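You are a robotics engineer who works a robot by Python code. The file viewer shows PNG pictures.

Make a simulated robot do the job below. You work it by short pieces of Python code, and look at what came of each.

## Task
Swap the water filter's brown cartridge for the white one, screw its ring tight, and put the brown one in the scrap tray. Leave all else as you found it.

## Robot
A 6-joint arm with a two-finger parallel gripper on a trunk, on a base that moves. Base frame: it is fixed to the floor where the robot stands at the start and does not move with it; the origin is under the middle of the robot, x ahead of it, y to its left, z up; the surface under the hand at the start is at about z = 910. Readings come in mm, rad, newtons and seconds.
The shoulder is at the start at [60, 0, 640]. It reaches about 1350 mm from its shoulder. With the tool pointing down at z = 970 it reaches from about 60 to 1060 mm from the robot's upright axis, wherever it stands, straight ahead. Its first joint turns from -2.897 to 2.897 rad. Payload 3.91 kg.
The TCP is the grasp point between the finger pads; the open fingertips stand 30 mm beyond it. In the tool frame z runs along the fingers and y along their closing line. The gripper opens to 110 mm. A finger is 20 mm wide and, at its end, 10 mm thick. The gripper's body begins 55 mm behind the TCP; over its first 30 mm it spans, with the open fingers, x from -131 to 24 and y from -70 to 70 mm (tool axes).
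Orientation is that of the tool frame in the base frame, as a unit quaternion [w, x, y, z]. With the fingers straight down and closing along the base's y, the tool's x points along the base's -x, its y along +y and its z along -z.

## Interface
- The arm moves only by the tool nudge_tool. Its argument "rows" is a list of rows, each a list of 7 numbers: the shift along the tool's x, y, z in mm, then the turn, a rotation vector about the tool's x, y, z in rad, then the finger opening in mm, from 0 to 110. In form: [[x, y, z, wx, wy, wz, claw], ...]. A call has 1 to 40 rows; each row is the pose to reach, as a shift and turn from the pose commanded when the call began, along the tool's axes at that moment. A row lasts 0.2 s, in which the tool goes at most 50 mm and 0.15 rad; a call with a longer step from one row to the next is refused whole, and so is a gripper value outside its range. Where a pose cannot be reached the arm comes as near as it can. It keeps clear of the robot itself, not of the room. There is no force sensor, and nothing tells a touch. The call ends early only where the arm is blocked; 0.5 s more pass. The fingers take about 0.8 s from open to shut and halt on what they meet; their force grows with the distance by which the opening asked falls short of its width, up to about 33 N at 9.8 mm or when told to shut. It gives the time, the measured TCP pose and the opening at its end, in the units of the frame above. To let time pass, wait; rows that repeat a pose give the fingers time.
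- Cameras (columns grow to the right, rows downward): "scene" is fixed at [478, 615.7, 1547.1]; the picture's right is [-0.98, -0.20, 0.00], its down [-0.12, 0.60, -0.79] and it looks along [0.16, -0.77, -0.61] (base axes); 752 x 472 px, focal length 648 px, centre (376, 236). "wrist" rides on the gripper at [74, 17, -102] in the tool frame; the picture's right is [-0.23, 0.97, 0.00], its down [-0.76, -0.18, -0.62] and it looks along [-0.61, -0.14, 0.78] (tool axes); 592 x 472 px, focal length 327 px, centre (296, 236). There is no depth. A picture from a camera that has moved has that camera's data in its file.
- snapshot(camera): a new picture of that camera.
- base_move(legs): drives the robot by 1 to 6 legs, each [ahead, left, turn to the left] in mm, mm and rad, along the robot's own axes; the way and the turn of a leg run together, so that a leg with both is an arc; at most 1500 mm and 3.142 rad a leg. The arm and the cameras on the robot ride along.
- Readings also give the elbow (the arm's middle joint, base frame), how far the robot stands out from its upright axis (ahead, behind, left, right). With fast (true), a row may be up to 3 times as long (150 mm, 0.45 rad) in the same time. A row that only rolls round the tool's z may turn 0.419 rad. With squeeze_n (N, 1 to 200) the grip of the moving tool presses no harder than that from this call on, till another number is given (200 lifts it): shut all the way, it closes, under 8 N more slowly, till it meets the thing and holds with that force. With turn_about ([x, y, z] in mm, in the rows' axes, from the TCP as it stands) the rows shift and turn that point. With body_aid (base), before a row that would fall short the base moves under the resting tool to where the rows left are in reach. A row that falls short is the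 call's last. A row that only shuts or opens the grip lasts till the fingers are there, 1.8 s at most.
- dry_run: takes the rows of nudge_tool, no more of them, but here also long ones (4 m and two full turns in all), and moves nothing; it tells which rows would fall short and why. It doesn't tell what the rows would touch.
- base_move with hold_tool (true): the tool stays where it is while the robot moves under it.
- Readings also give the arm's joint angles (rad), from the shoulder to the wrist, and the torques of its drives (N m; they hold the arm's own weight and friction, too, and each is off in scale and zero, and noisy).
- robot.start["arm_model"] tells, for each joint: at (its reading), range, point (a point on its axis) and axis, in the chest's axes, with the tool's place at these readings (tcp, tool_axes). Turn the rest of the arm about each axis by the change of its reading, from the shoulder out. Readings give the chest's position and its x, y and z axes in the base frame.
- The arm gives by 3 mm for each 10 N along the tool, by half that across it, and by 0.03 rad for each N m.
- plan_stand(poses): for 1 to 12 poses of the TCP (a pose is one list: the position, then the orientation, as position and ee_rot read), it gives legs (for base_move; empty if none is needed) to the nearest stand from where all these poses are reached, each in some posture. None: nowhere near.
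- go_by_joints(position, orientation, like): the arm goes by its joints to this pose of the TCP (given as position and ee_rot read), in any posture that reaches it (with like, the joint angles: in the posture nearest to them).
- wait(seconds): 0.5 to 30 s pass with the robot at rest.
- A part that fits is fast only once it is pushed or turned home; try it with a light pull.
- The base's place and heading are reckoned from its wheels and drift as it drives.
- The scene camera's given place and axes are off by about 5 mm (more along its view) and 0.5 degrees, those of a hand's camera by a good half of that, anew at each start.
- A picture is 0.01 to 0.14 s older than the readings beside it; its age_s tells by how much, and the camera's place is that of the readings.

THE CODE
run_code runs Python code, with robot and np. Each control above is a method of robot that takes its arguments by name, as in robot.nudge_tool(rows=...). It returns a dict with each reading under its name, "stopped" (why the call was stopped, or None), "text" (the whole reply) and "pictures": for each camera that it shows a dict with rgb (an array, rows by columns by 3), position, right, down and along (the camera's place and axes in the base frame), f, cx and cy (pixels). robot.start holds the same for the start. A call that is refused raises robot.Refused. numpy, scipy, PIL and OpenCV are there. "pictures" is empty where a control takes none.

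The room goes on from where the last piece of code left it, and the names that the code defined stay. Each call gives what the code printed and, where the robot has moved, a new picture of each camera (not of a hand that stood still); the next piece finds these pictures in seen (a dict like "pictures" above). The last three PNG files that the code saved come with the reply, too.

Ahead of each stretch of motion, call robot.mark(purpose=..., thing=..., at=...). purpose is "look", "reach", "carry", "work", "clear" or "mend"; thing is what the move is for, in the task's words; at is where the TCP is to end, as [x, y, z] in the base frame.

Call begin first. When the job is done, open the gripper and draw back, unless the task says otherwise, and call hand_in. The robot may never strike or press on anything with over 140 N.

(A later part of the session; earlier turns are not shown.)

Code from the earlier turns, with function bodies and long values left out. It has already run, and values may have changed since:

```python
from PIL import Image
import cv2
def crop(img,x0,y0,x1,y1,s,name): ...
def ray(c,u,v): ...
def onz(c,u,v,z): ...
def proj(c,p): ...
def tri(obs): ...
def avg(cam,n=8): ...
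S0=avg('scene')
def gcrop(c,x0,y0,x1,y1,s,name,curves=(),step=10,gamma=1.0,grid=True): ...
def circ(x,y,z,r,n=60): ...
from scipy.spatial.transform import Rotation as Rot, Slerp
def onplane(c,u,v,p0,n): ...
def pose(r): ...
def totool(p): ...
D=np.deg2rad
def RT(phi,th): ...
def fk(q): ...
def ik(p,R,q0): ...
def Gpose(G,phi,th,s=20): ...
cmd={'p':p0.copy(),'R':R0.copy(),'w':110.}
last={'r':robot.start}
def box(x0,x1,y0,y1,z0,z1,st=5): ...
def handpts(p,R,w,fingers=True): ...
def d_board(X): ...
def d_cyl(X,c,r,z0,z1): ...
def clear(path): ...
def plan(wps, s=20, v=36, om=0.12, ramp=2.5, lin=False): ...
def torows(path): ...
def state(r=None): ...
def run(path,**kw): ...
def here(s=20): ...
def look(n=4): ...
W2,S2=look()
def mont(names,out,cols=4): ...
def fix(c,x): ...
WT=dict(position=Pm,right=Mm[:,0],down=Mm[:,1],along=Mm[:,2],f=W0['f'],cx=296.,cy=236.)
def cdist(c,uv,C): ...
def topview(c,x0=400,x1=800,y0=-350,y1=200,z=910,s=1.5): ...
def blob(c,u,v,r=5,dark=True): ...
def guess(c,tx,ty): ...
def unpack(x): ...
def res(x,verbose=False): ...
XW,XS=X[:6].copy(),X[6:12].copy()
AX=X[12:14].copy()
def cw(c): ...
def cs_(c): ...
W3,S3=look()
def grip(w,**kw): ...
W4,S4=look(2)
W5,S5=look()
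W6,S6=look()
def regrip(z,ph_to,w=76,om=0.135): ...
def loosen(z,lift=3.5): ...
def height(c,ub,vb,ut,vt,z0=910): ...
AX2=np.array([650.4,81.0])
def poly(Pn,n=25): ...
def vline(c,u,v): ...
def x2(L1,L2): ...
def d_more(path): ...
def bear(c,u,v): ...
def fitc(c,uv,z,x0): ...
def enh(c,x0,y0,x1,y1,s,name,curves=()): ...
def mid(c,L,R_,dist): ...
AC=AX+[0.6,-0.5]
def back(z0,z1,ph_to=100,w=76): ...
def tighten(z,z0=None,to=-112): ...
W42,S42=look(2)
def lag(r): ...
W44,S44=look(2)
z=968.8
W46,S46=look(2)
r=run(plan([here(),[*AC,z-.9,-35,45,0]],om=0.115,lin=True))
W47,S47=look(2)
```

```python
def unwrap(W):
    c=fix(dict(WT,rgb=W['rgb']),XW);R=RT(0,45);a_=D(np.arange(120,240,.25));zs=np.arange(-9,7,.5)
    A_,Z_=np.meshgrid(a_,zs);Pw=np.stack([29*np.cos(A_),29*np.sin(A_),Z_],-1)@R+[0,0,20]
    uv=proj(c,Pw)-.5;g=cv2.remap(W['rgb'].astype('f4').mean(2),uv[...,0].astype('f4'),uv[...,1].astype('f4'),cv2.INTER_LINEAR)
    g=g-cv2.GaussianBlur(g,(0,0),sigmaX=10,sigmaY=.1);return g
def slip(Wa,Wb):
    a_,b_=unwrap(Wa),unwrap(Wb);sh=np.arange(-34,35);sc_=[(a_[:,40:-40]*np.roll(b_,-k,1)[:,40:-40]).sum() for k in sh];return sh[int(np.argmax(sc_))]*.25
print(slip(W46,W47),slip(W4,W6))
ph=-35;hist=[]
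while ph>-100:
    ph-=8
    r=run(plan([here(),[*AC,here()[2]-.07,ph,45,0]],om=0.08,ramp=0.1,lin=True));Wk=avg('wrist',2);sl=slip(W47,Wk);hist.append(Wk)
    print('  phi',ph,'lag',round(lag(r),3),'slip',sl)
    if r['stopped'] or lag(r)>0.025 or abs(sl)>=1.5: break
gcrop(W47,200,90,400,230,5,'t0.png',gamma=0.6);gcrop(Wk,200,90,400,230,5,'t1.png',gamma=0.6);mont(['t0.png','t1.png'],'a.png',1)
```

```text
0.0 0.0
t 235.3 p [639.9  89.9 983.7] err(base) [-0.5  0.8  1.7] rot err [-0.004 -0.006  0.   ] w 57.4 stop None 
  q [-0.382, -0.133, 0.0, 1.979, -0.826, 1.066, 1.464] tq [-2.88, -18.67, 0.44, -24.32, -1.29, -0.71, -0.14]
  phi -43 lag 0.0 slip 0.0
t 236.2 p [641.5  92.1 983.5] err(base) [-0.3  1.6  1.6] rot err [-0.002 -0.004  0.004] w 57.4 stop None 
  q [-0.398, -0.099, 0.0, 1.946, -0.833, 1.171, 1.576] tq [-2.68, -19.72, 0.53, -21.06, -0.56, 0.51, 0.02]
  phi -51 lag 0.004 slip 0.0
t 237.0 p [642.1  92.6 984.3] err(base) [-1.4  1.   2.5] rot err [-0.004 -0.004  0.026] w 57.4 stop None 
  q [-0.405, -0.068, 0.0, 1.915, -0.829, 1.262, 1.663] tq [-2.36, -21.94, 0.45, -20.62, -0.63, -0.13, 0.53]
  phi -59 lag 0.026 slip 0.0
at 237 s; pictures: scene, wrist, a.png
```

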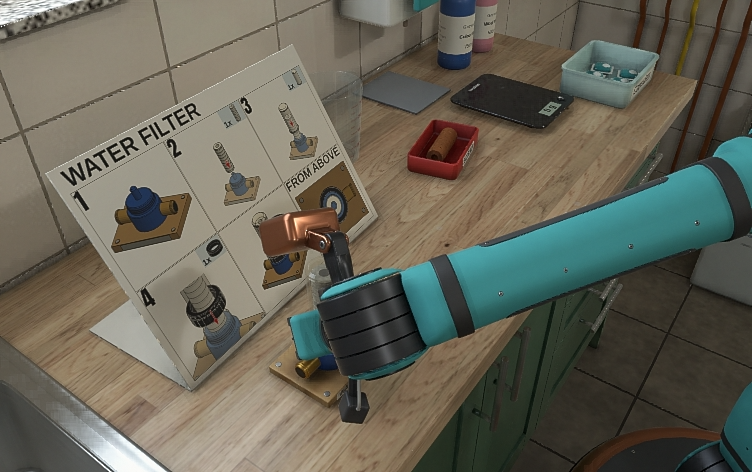

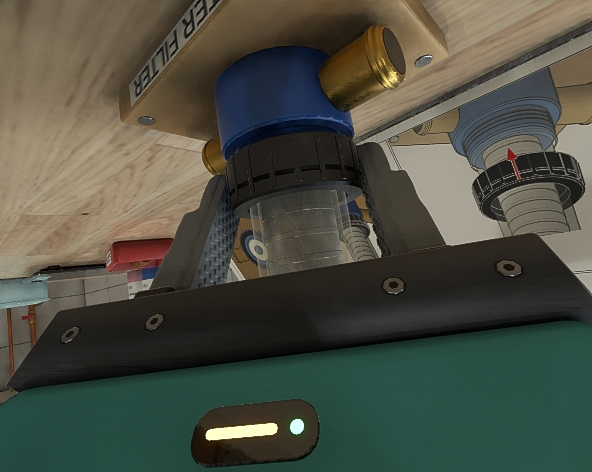

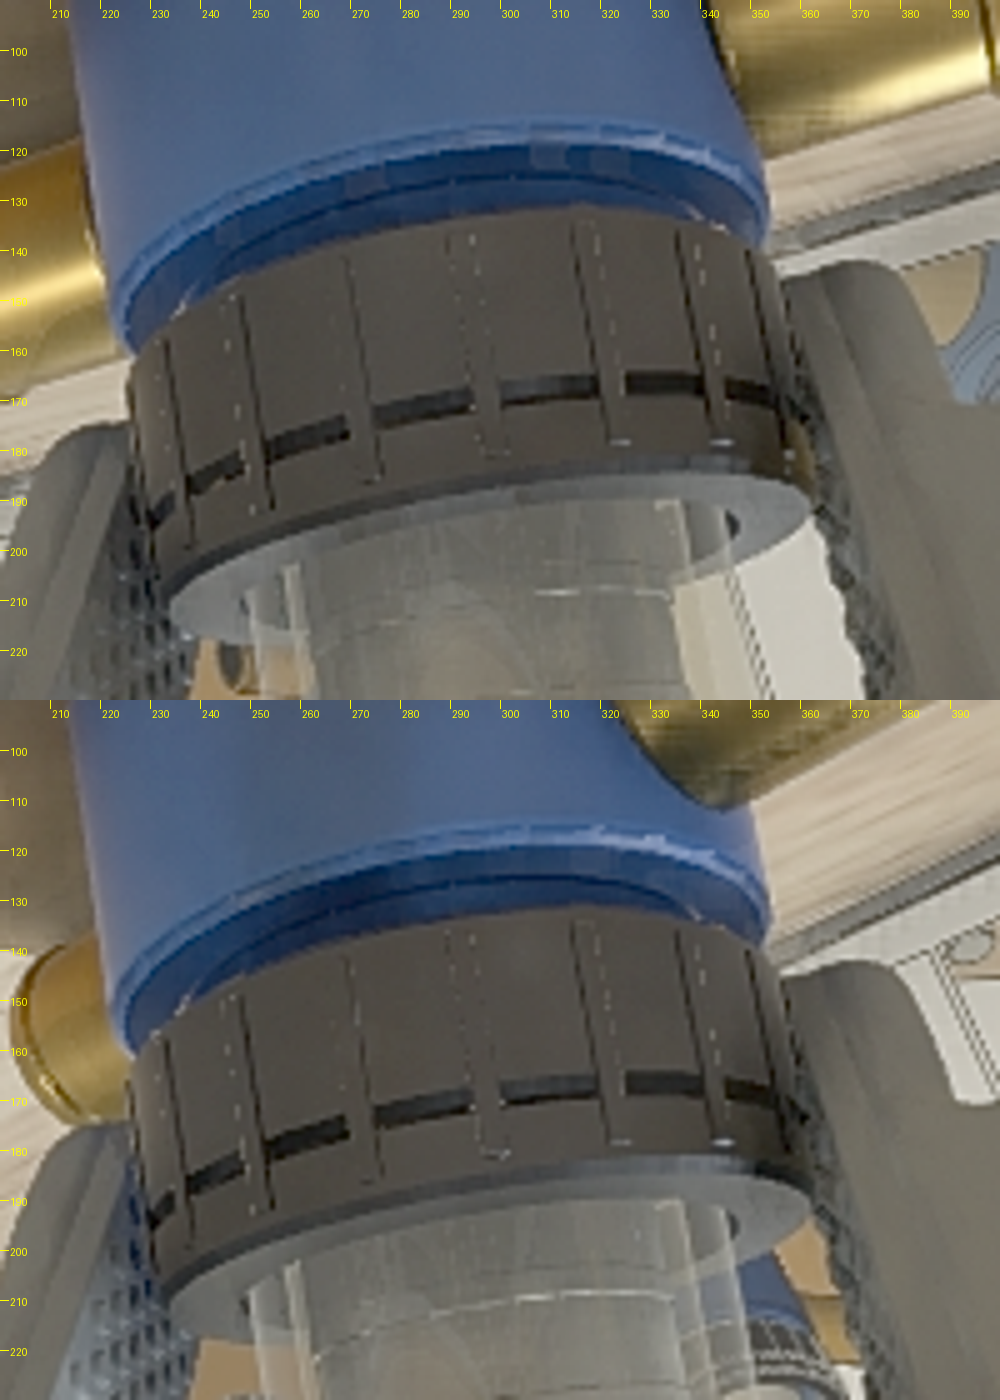

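```python
def yaw(r):
    R=pose(r)[1];return np.rad2deg(np.arctan2(-R[0,1],R[1,1]))
y0=yaw(last['r'])
r=run(plan([here(),[*AC,here()[2],-64,45,0]],om=0.05,ramp=0.1,lin=True));W48=avg('wrist',3)
print('hand turned',round(yaw(r)-y0,2),'lag',round(lag(r),3),'slip',slip(W47,W48))
gcrop(Wk,200,90,400,230,5,'t0.png',gamma=0.6);gcrop(W48,200,90,400,230,5,'t1.png',gamma=0.6);mont(['t0.png','t1.png'],'a.png',1)
```

```text
t 237.9 p [641.7  92.3 983.5] err(base) [-2.8  0.1  1.7] rot err [-0.003 -0.004  0.042] w 57.4 stop None 
  q [-0.407, -0.049, 0.0, 1.895, -0.82, 1.314, 1.712] tq [-1.1, -22.58, 0.31, -22.62, -0.3, 0.74, 0.86]
hand turned -4.08 lag 0.042 slip 0.0
at 238 s; pictures: scene, wrist, a.png
```

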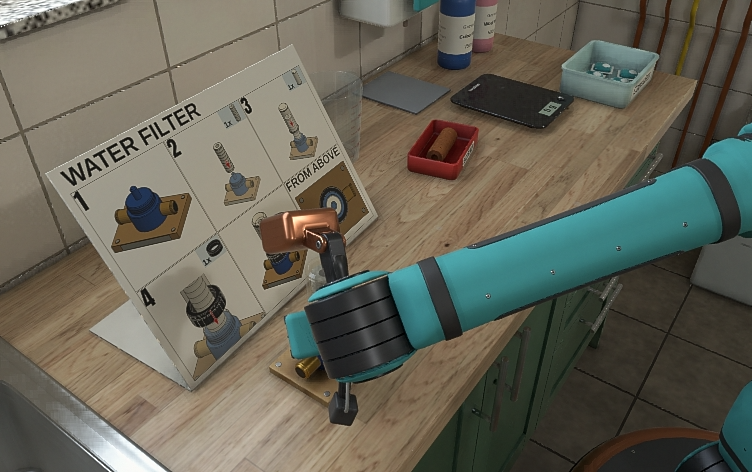

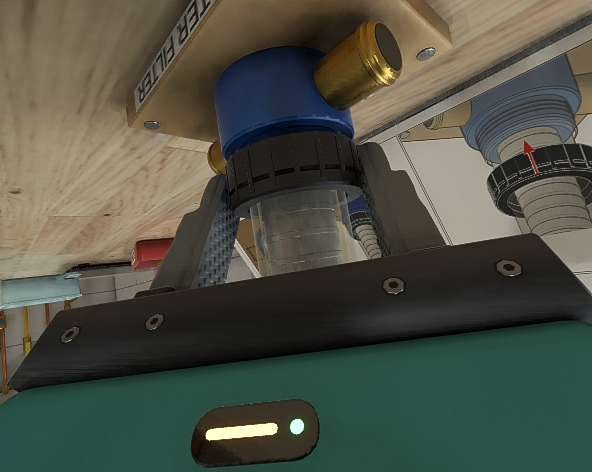

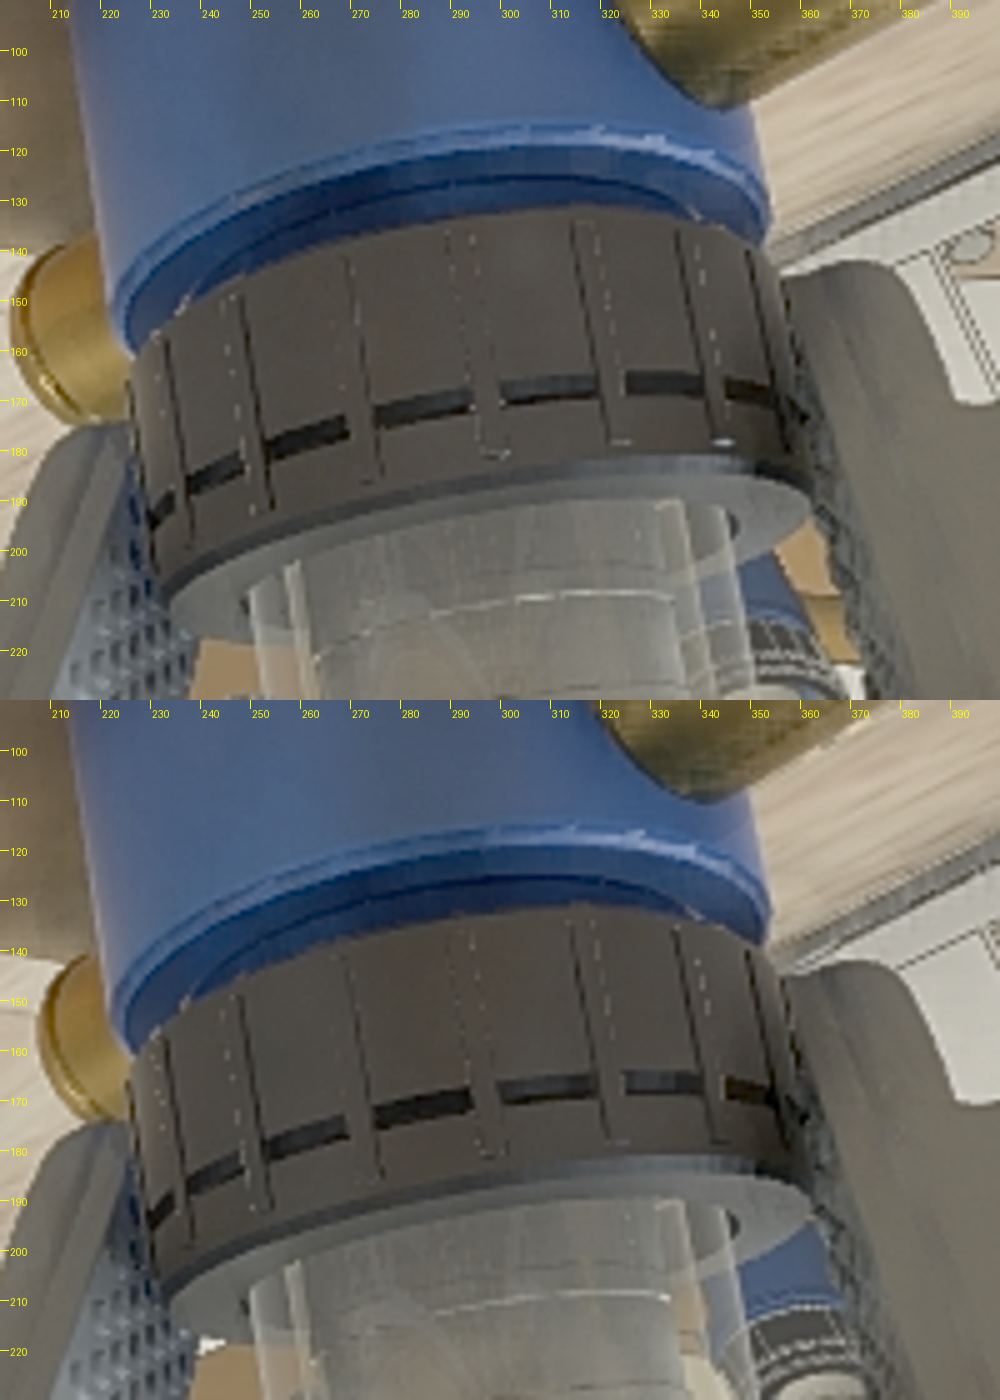

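```python
h=here();y1=yaw(last['r'])
hb=np.array([np.cos(D(-62)),np.sin(D(-62))])
endG=[560,110,1110]
robot.mark(purpose='clear',thing='ring',at=list(Gpose(endG,-35,35)[0]))
r=run([(*Gpose(h[:3],-62,45),80)]);W49=avg('wrist',3)
print('hand',round(yaw(r)-y1,2),'ribs vs hand',slip(W48,W49))
gcrop(W48,200,90,400,230,5,'t0.png',gamma=0.6);gcrop(W49,200,90,400,230,5,'t1.png',gamma=0.6);mont(['t0.png','t1.png'],'a.png',1)
obst={'bowl':(AX2,21.5,966,1066),'head':(AX2,29.8,910,951),'ring':(AX2,29.3,955,978)}
wp=[here(),[*(AC-45*hb),1012,-62,45,84],[*(AC-85*hb+[-25,0]),1075,-52,42,90],[530,135,1120,-40,38,90]]
pz=plan(wp,v=32,ramp=3);print(len(pz),clear(pz));print(robot.dry_run(rows=torows(pz))['text'])
```

```text
t 238.8 p [641.9  93.6 983.3] err(base) [-2.2  1.6  1.5] rot err [-0.002 -0.002 -0.003] w 80.2 stop None 
  q [-0.408, -0.047, 0.0, 1.894, -0.819, 1.323, 1.719] tq [-1.58, -22.83, 0.66, -21.74, -0.96, 0.35, -0.11]
hand -0.59 ribs vs hand -1.25
11 {'board': np.float64(89.5), 'top': np.float64(46.7), 'bowl': np.float64(13.0), 'head': np.float64(11.8), 'ring': np.float64(10.2)}
every row is in reach
at 239 s; pictures: scene, wrist, a.png
```

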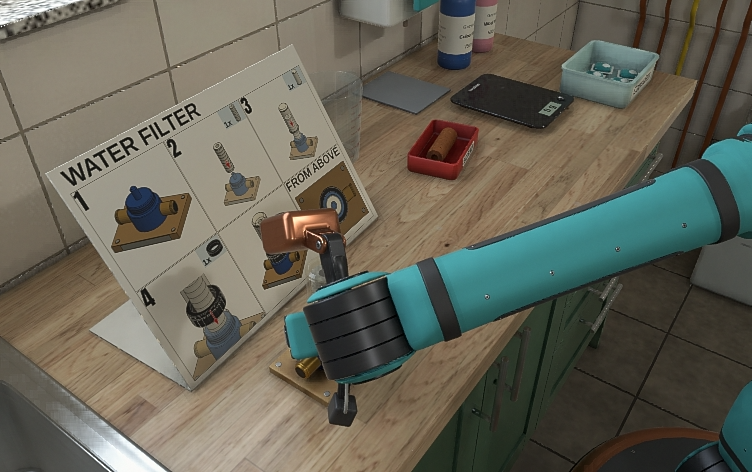

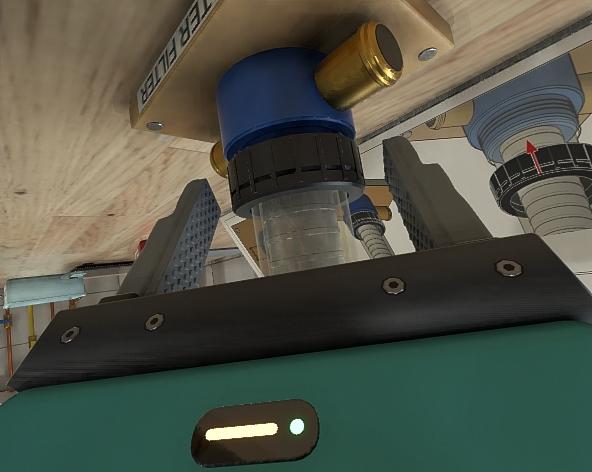

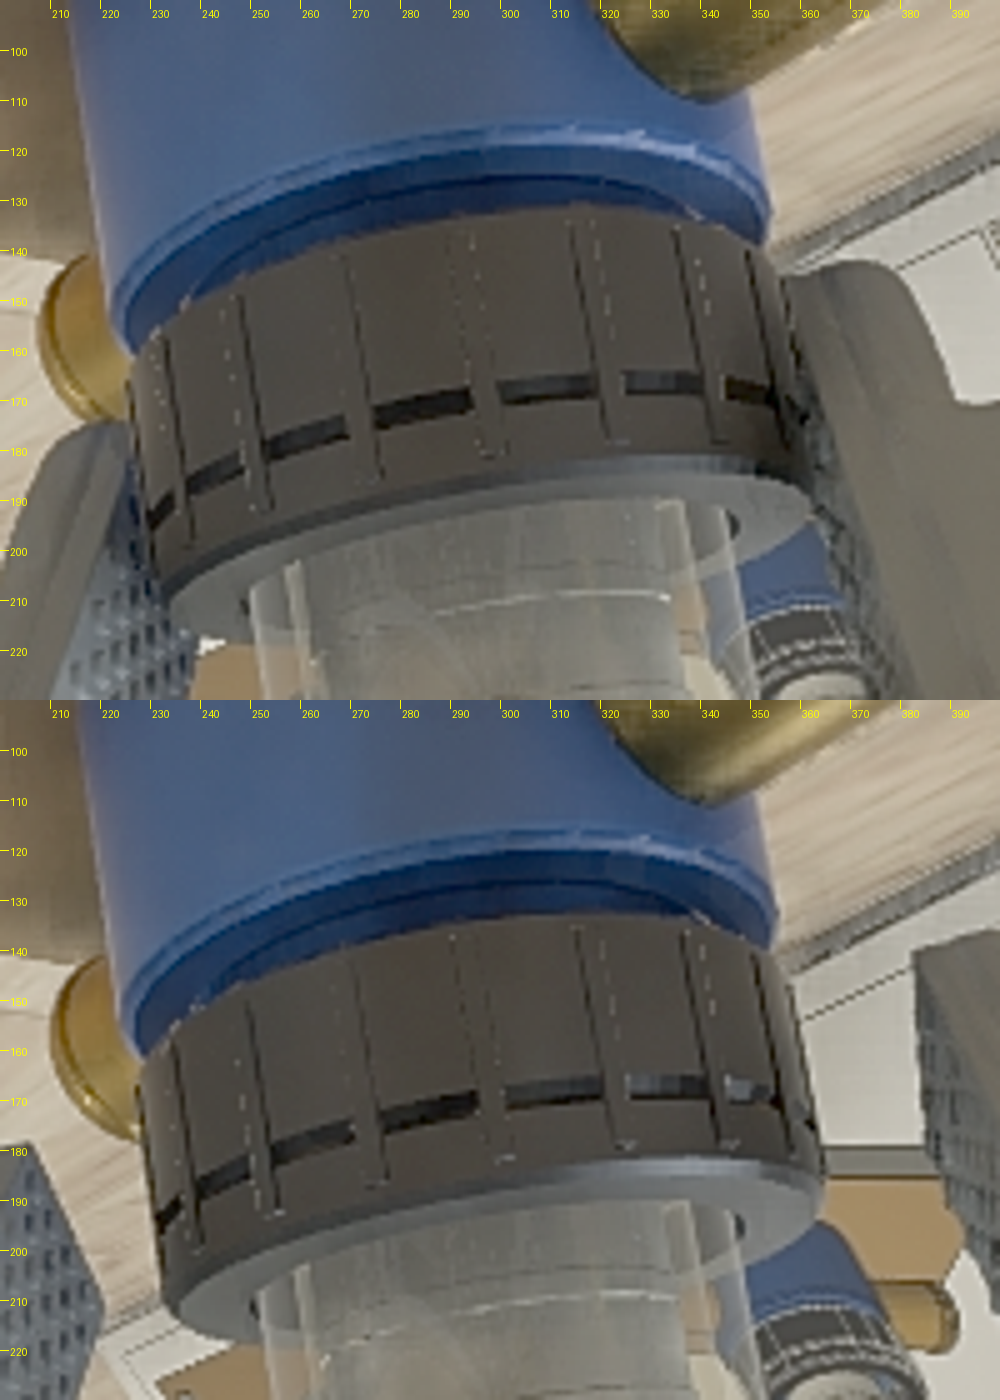

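```python
def gap(W,r):
    # unwrap on the cylinder r=29 about the filter's axis, centred from the picture itself
    c=cw(W);g=W['rgb'].astype('f4');a0=np.arctan2(*(c['position'][:2]-AX)[::-1])
    A_,Z_=np.meshgrid(a0+D(np.arange(-35,35.1,.5)),np.arange(944,984,.05))
    uv=proj(c,np.stack([AX[0]+29*np.cos(A_),AX[1]+29*np.sin(A_),Z_],-1))-.5
    U=cv2.remap(g,uv[...,0].astype('f4'),uv[...,1].astype('f4'),cv2.INTER_CUBIC);return U.mean(1),Z_[:,0]
import matplotlib;matplotlib.use('Agg');import matplotlib.pyplot as plt
fig,ax_=plt.subplots(2,1,figsize=(14,10))
for n,W in (('start open',W3),('start shut',W4),('+40',W5),('before last 27',W47),('end shut',W48),('end open',W49)):
    pr,zz=gap(W,None);b=pr[:,2];L=pr.mean(1)
    m=(zz>948)&(zz<954.5);w_=np.clip(L[m]-(L[m].max()-.3*np.ptp(L[m])),0,None);zh=(w_*zz[m]).sum()/w_.sum()
    m=(zz>zh+2.3)&(zz<zh+5);zl=zz[m][np.argmin(cv2.GaussianBlur(b[m][:,None],(0,0),2)[:,0])]
    ch=pr[:,2]-pr[:,0];m=(zz>zh+4.2)&(zz<zh+12);lo=ch[m][-20:].mean();hi_=ch[m].max();zr=zz[m][np.where(ch[m]>(lo+hi_)/2)[0][-1]]
    m=(zz>zh+17)&(zz<zh+22);w_=np.clip(np.median(L[m])-L[m],0,None);w_=np.clip(w_-.4*w_.max(),0,None);zg=(w_*zz[m]).sum()/w_.sum()
    print(n,np.round([zh,zl-zh,zr-zh,zg-zh,zg-zl],2));ax_[0].plot(zz-zl,L,label=n);ax_[1].plot(zz-zl,ch)
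ax_[0].legend();plt.savefig('a.png')
```

```text
Traceback (most recent call last):
  File "code68", line 8, in <module>
    import matplotlib;matplotlib.use('Agg');import matplotlib.pyplot as plt
    ^^^^^^^^^^^^^^^^^
ModuleNotFoundError: No module named 'matplotlib'
at 239 s; pictures: none, as the robot has not moved
```

```python
for n,W in (('start open',W3),('start shut',W4),('+40',W5),('last stroke start',W46),('before last 27',W47),('end shut',W48),('end open',W49)):
    pr,zz=gap(W,None);b=pr[:,2];L=pr.mean(1)
    m=(zz>948)&(zz<954.5);w_=np.clip(L[m]-(L[m].max()-.3*np.ptp(L[m])),0,None);zh=(w_*zz[m]).sum()/w_.sum()
    m=(zz>zh+2.3)&(zz<zh+5);zl=zz[m][np.argmin(cv2.GaussianBlur(b[m][:,None],(0,0),2)[:,0])]
    ch=pr[:,2]-pr[:,0];m=(zz>zh+4.2)&(zz<zh+12);lo=ch[m][-20:].mean();hi_=ch[m].max();zr=zz[m][np.where(ch[m]>(lo+hi_)/2)[0][-1]]
    m=(zz>zh+17)&(zz<zh+22);w_=np.clip(np.median(L[m])-L[m],0,None);w_=np.clip(w_-.4*w_.max(),0,None);zg=(w_*zz[m]).sum()/w_.sum()
    print(n,np.round([zh,zl-zh,zr-zh,zg-zh,zr-zl,zg-zl],2))
```

```text
start open [951.69   3.36   5.66  20.14   2.3   16.78]
start shut [951.59   3.36   5.81  19.8    2.45  16.43]
+40 [951.74   3.11   5.76  19.77   2.65  16.66]
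last stroke start [951.02   4.48   7.73  21.42   3.25  16.94]
before last 27 [949.93   4.37   6.72  20.77   2.35  16.4 ]
end shut [950.54   4.21   6.36  20.46   2.15  16.25]
end open [949.77   4.23   6.48  20.32   2.25  16.08]
at 239 s; pictures: none, as the robot has not moved
```

```python
wp=[here(),[*(AC-45*hb),1012,-62,45,84],[585,120,1085,-40,40,95],[520,40,1130,-10,30,100]]
pz=plan(wp,v=34,ramp=3);c_=clear(pz);print(len(pz),c_);dr=robot.dry_run(rows=torows(pz))['text'];print(dr)
robot.mark(purpose='clear',thing='ring',at=list(pz[-1][0]))
if c_['bowl']>8 and dr.startswith('every'):
    run(pz);W50,S50=look()
    d=np.abs(S50['rgb'].astype(int)-S2['rgb'].astype(int)).max(2);d0=np.abs(S50['rgb'].astype(int)-S0['rgb'].astype(int)).max(2)
    Image.fromarray(np.clip(np.minimum(d,d0)*4,0,255).astype(np.uint8)).resize((1504,944)).save('a.png')
    gcrop(S0,260,250,400,415,5,'t0.png',gamma=0.8,grid=False);gcrop(S50,260,250,400,415,5,'t1.png',gamma=0.8,grid=False);mont(['t0.png','t1.png'],'b.png',2)
```

```text
14 {'board': np.float64(89.8), 'top': np.float64(46.8), 'bowl': np.float64(13.6), 'head': np.float64(11.7), 'ring': np.float64(9.6)}
every row is in reach
t 242.4 p [ 508.3   44.6 1146.8] err(base) [-1.9  2.9 -0.5] rot err [-0.    -0.002 -0.004] w 99.6 stop None 
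  q [-0.176, -0.394, 0.0, 1.827, -0.187, 1.213, 0.375] tq [-1.51, -3.03, 0.58, -22.11, -0.29, -0.54, -0.11]
at 242 s; pictures: scene, wrist, a.png, b.png
```

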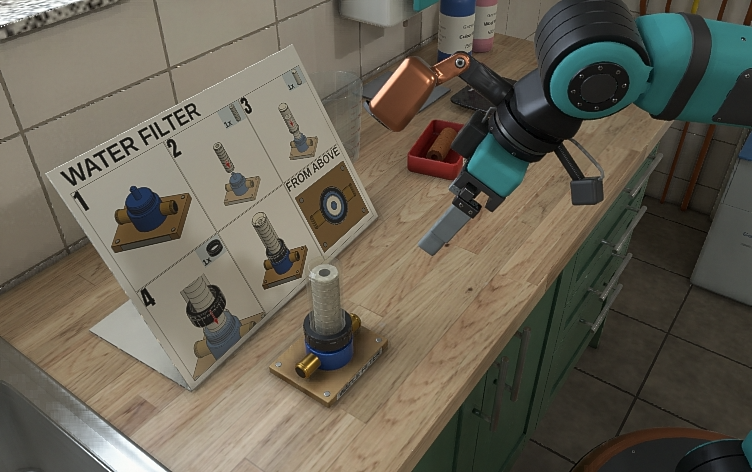

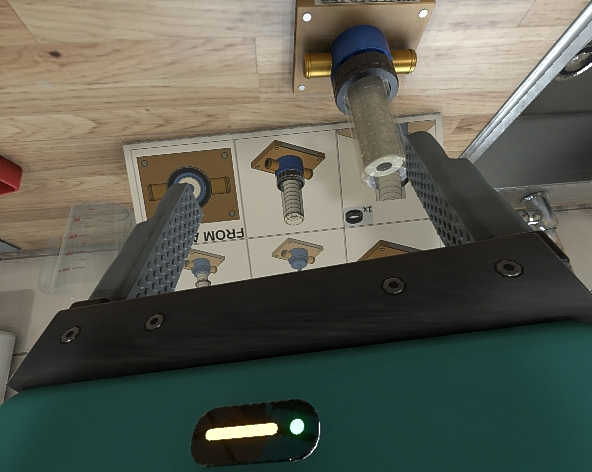

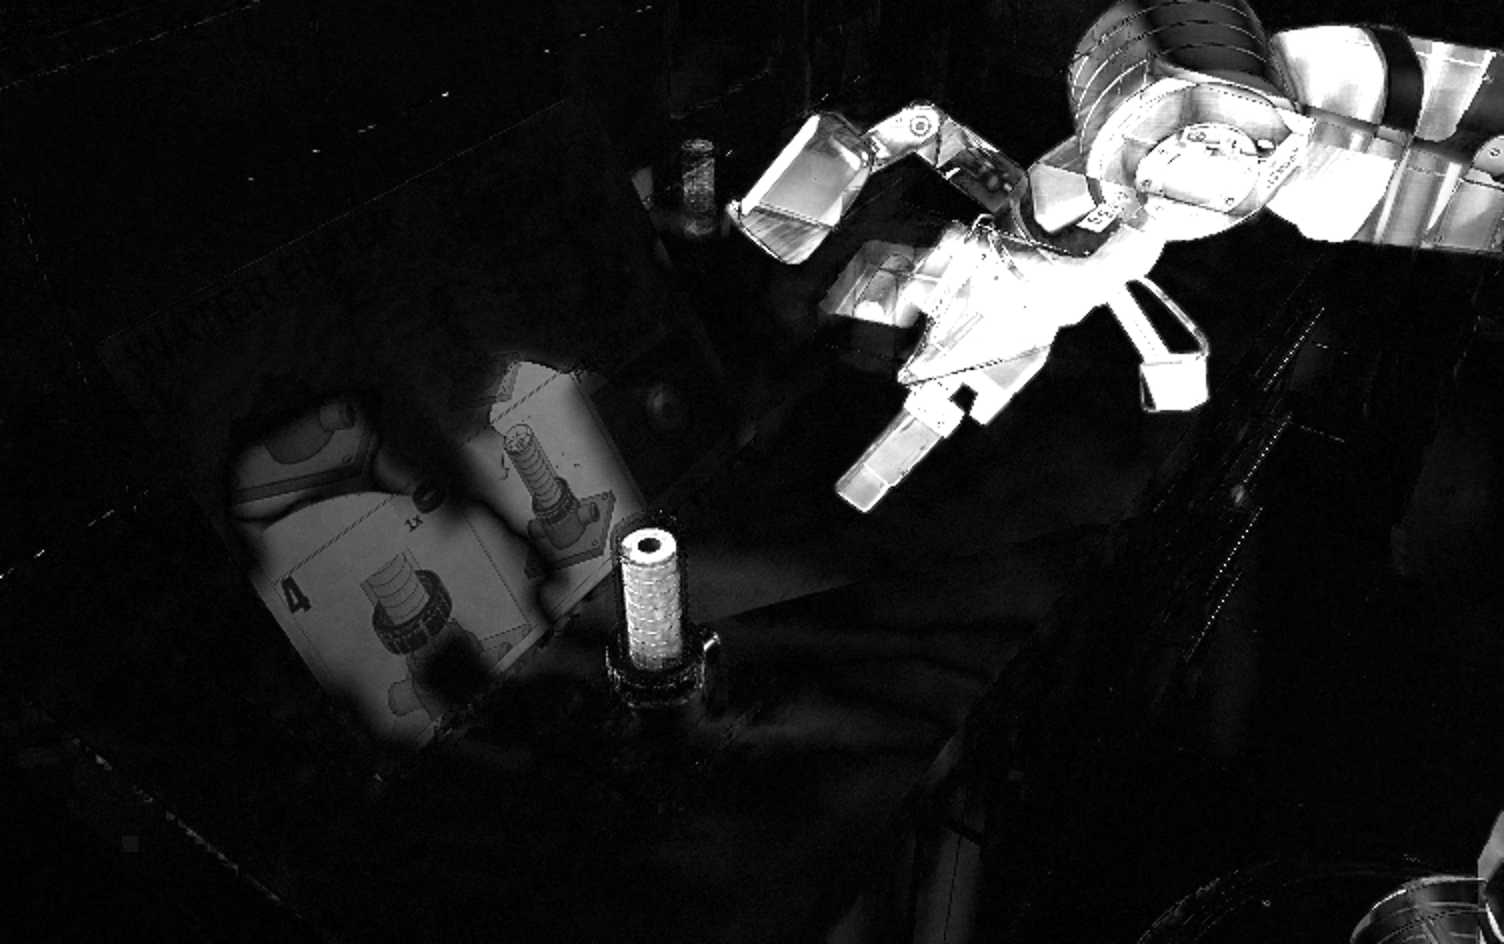

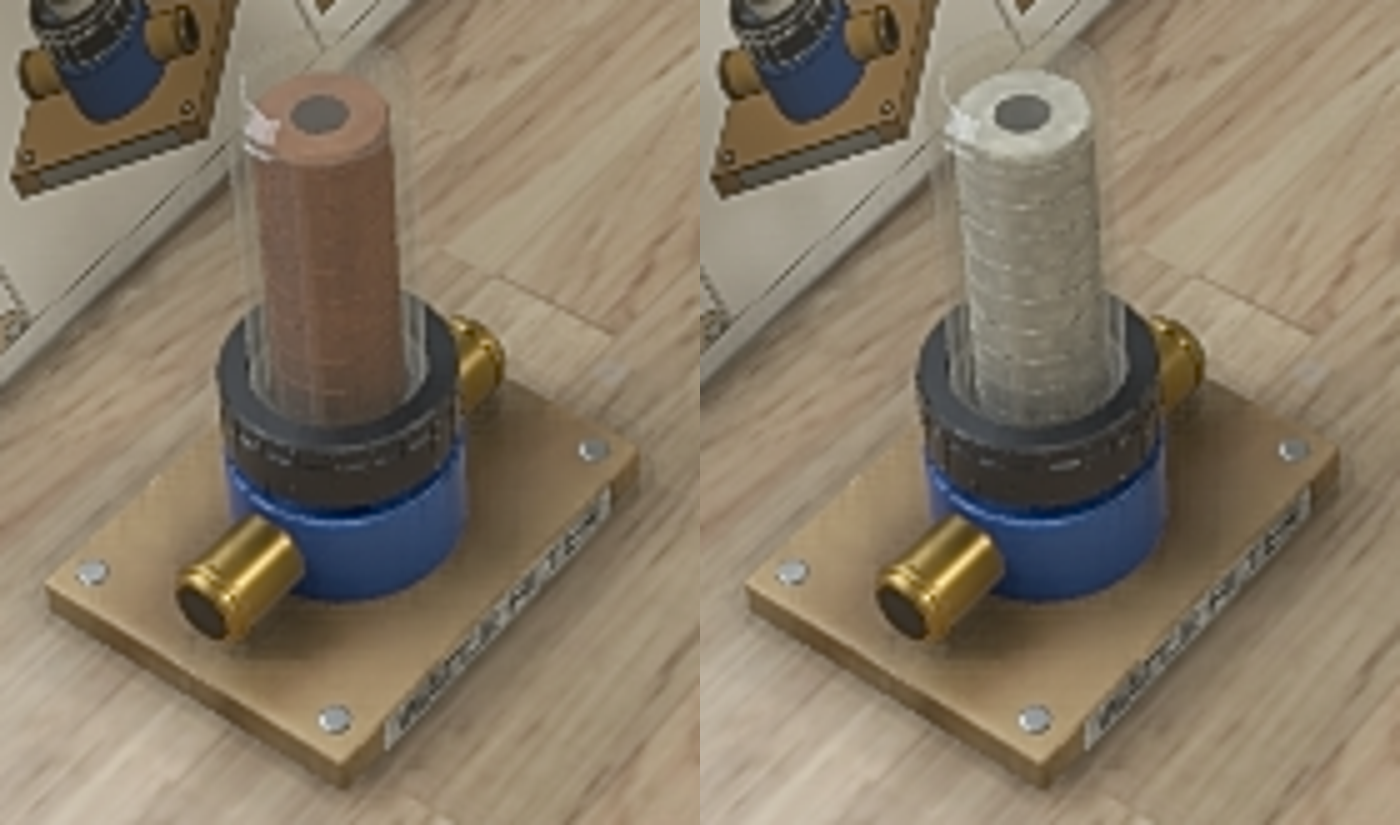

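Request:
hand_in()

```text
Handed in.
```

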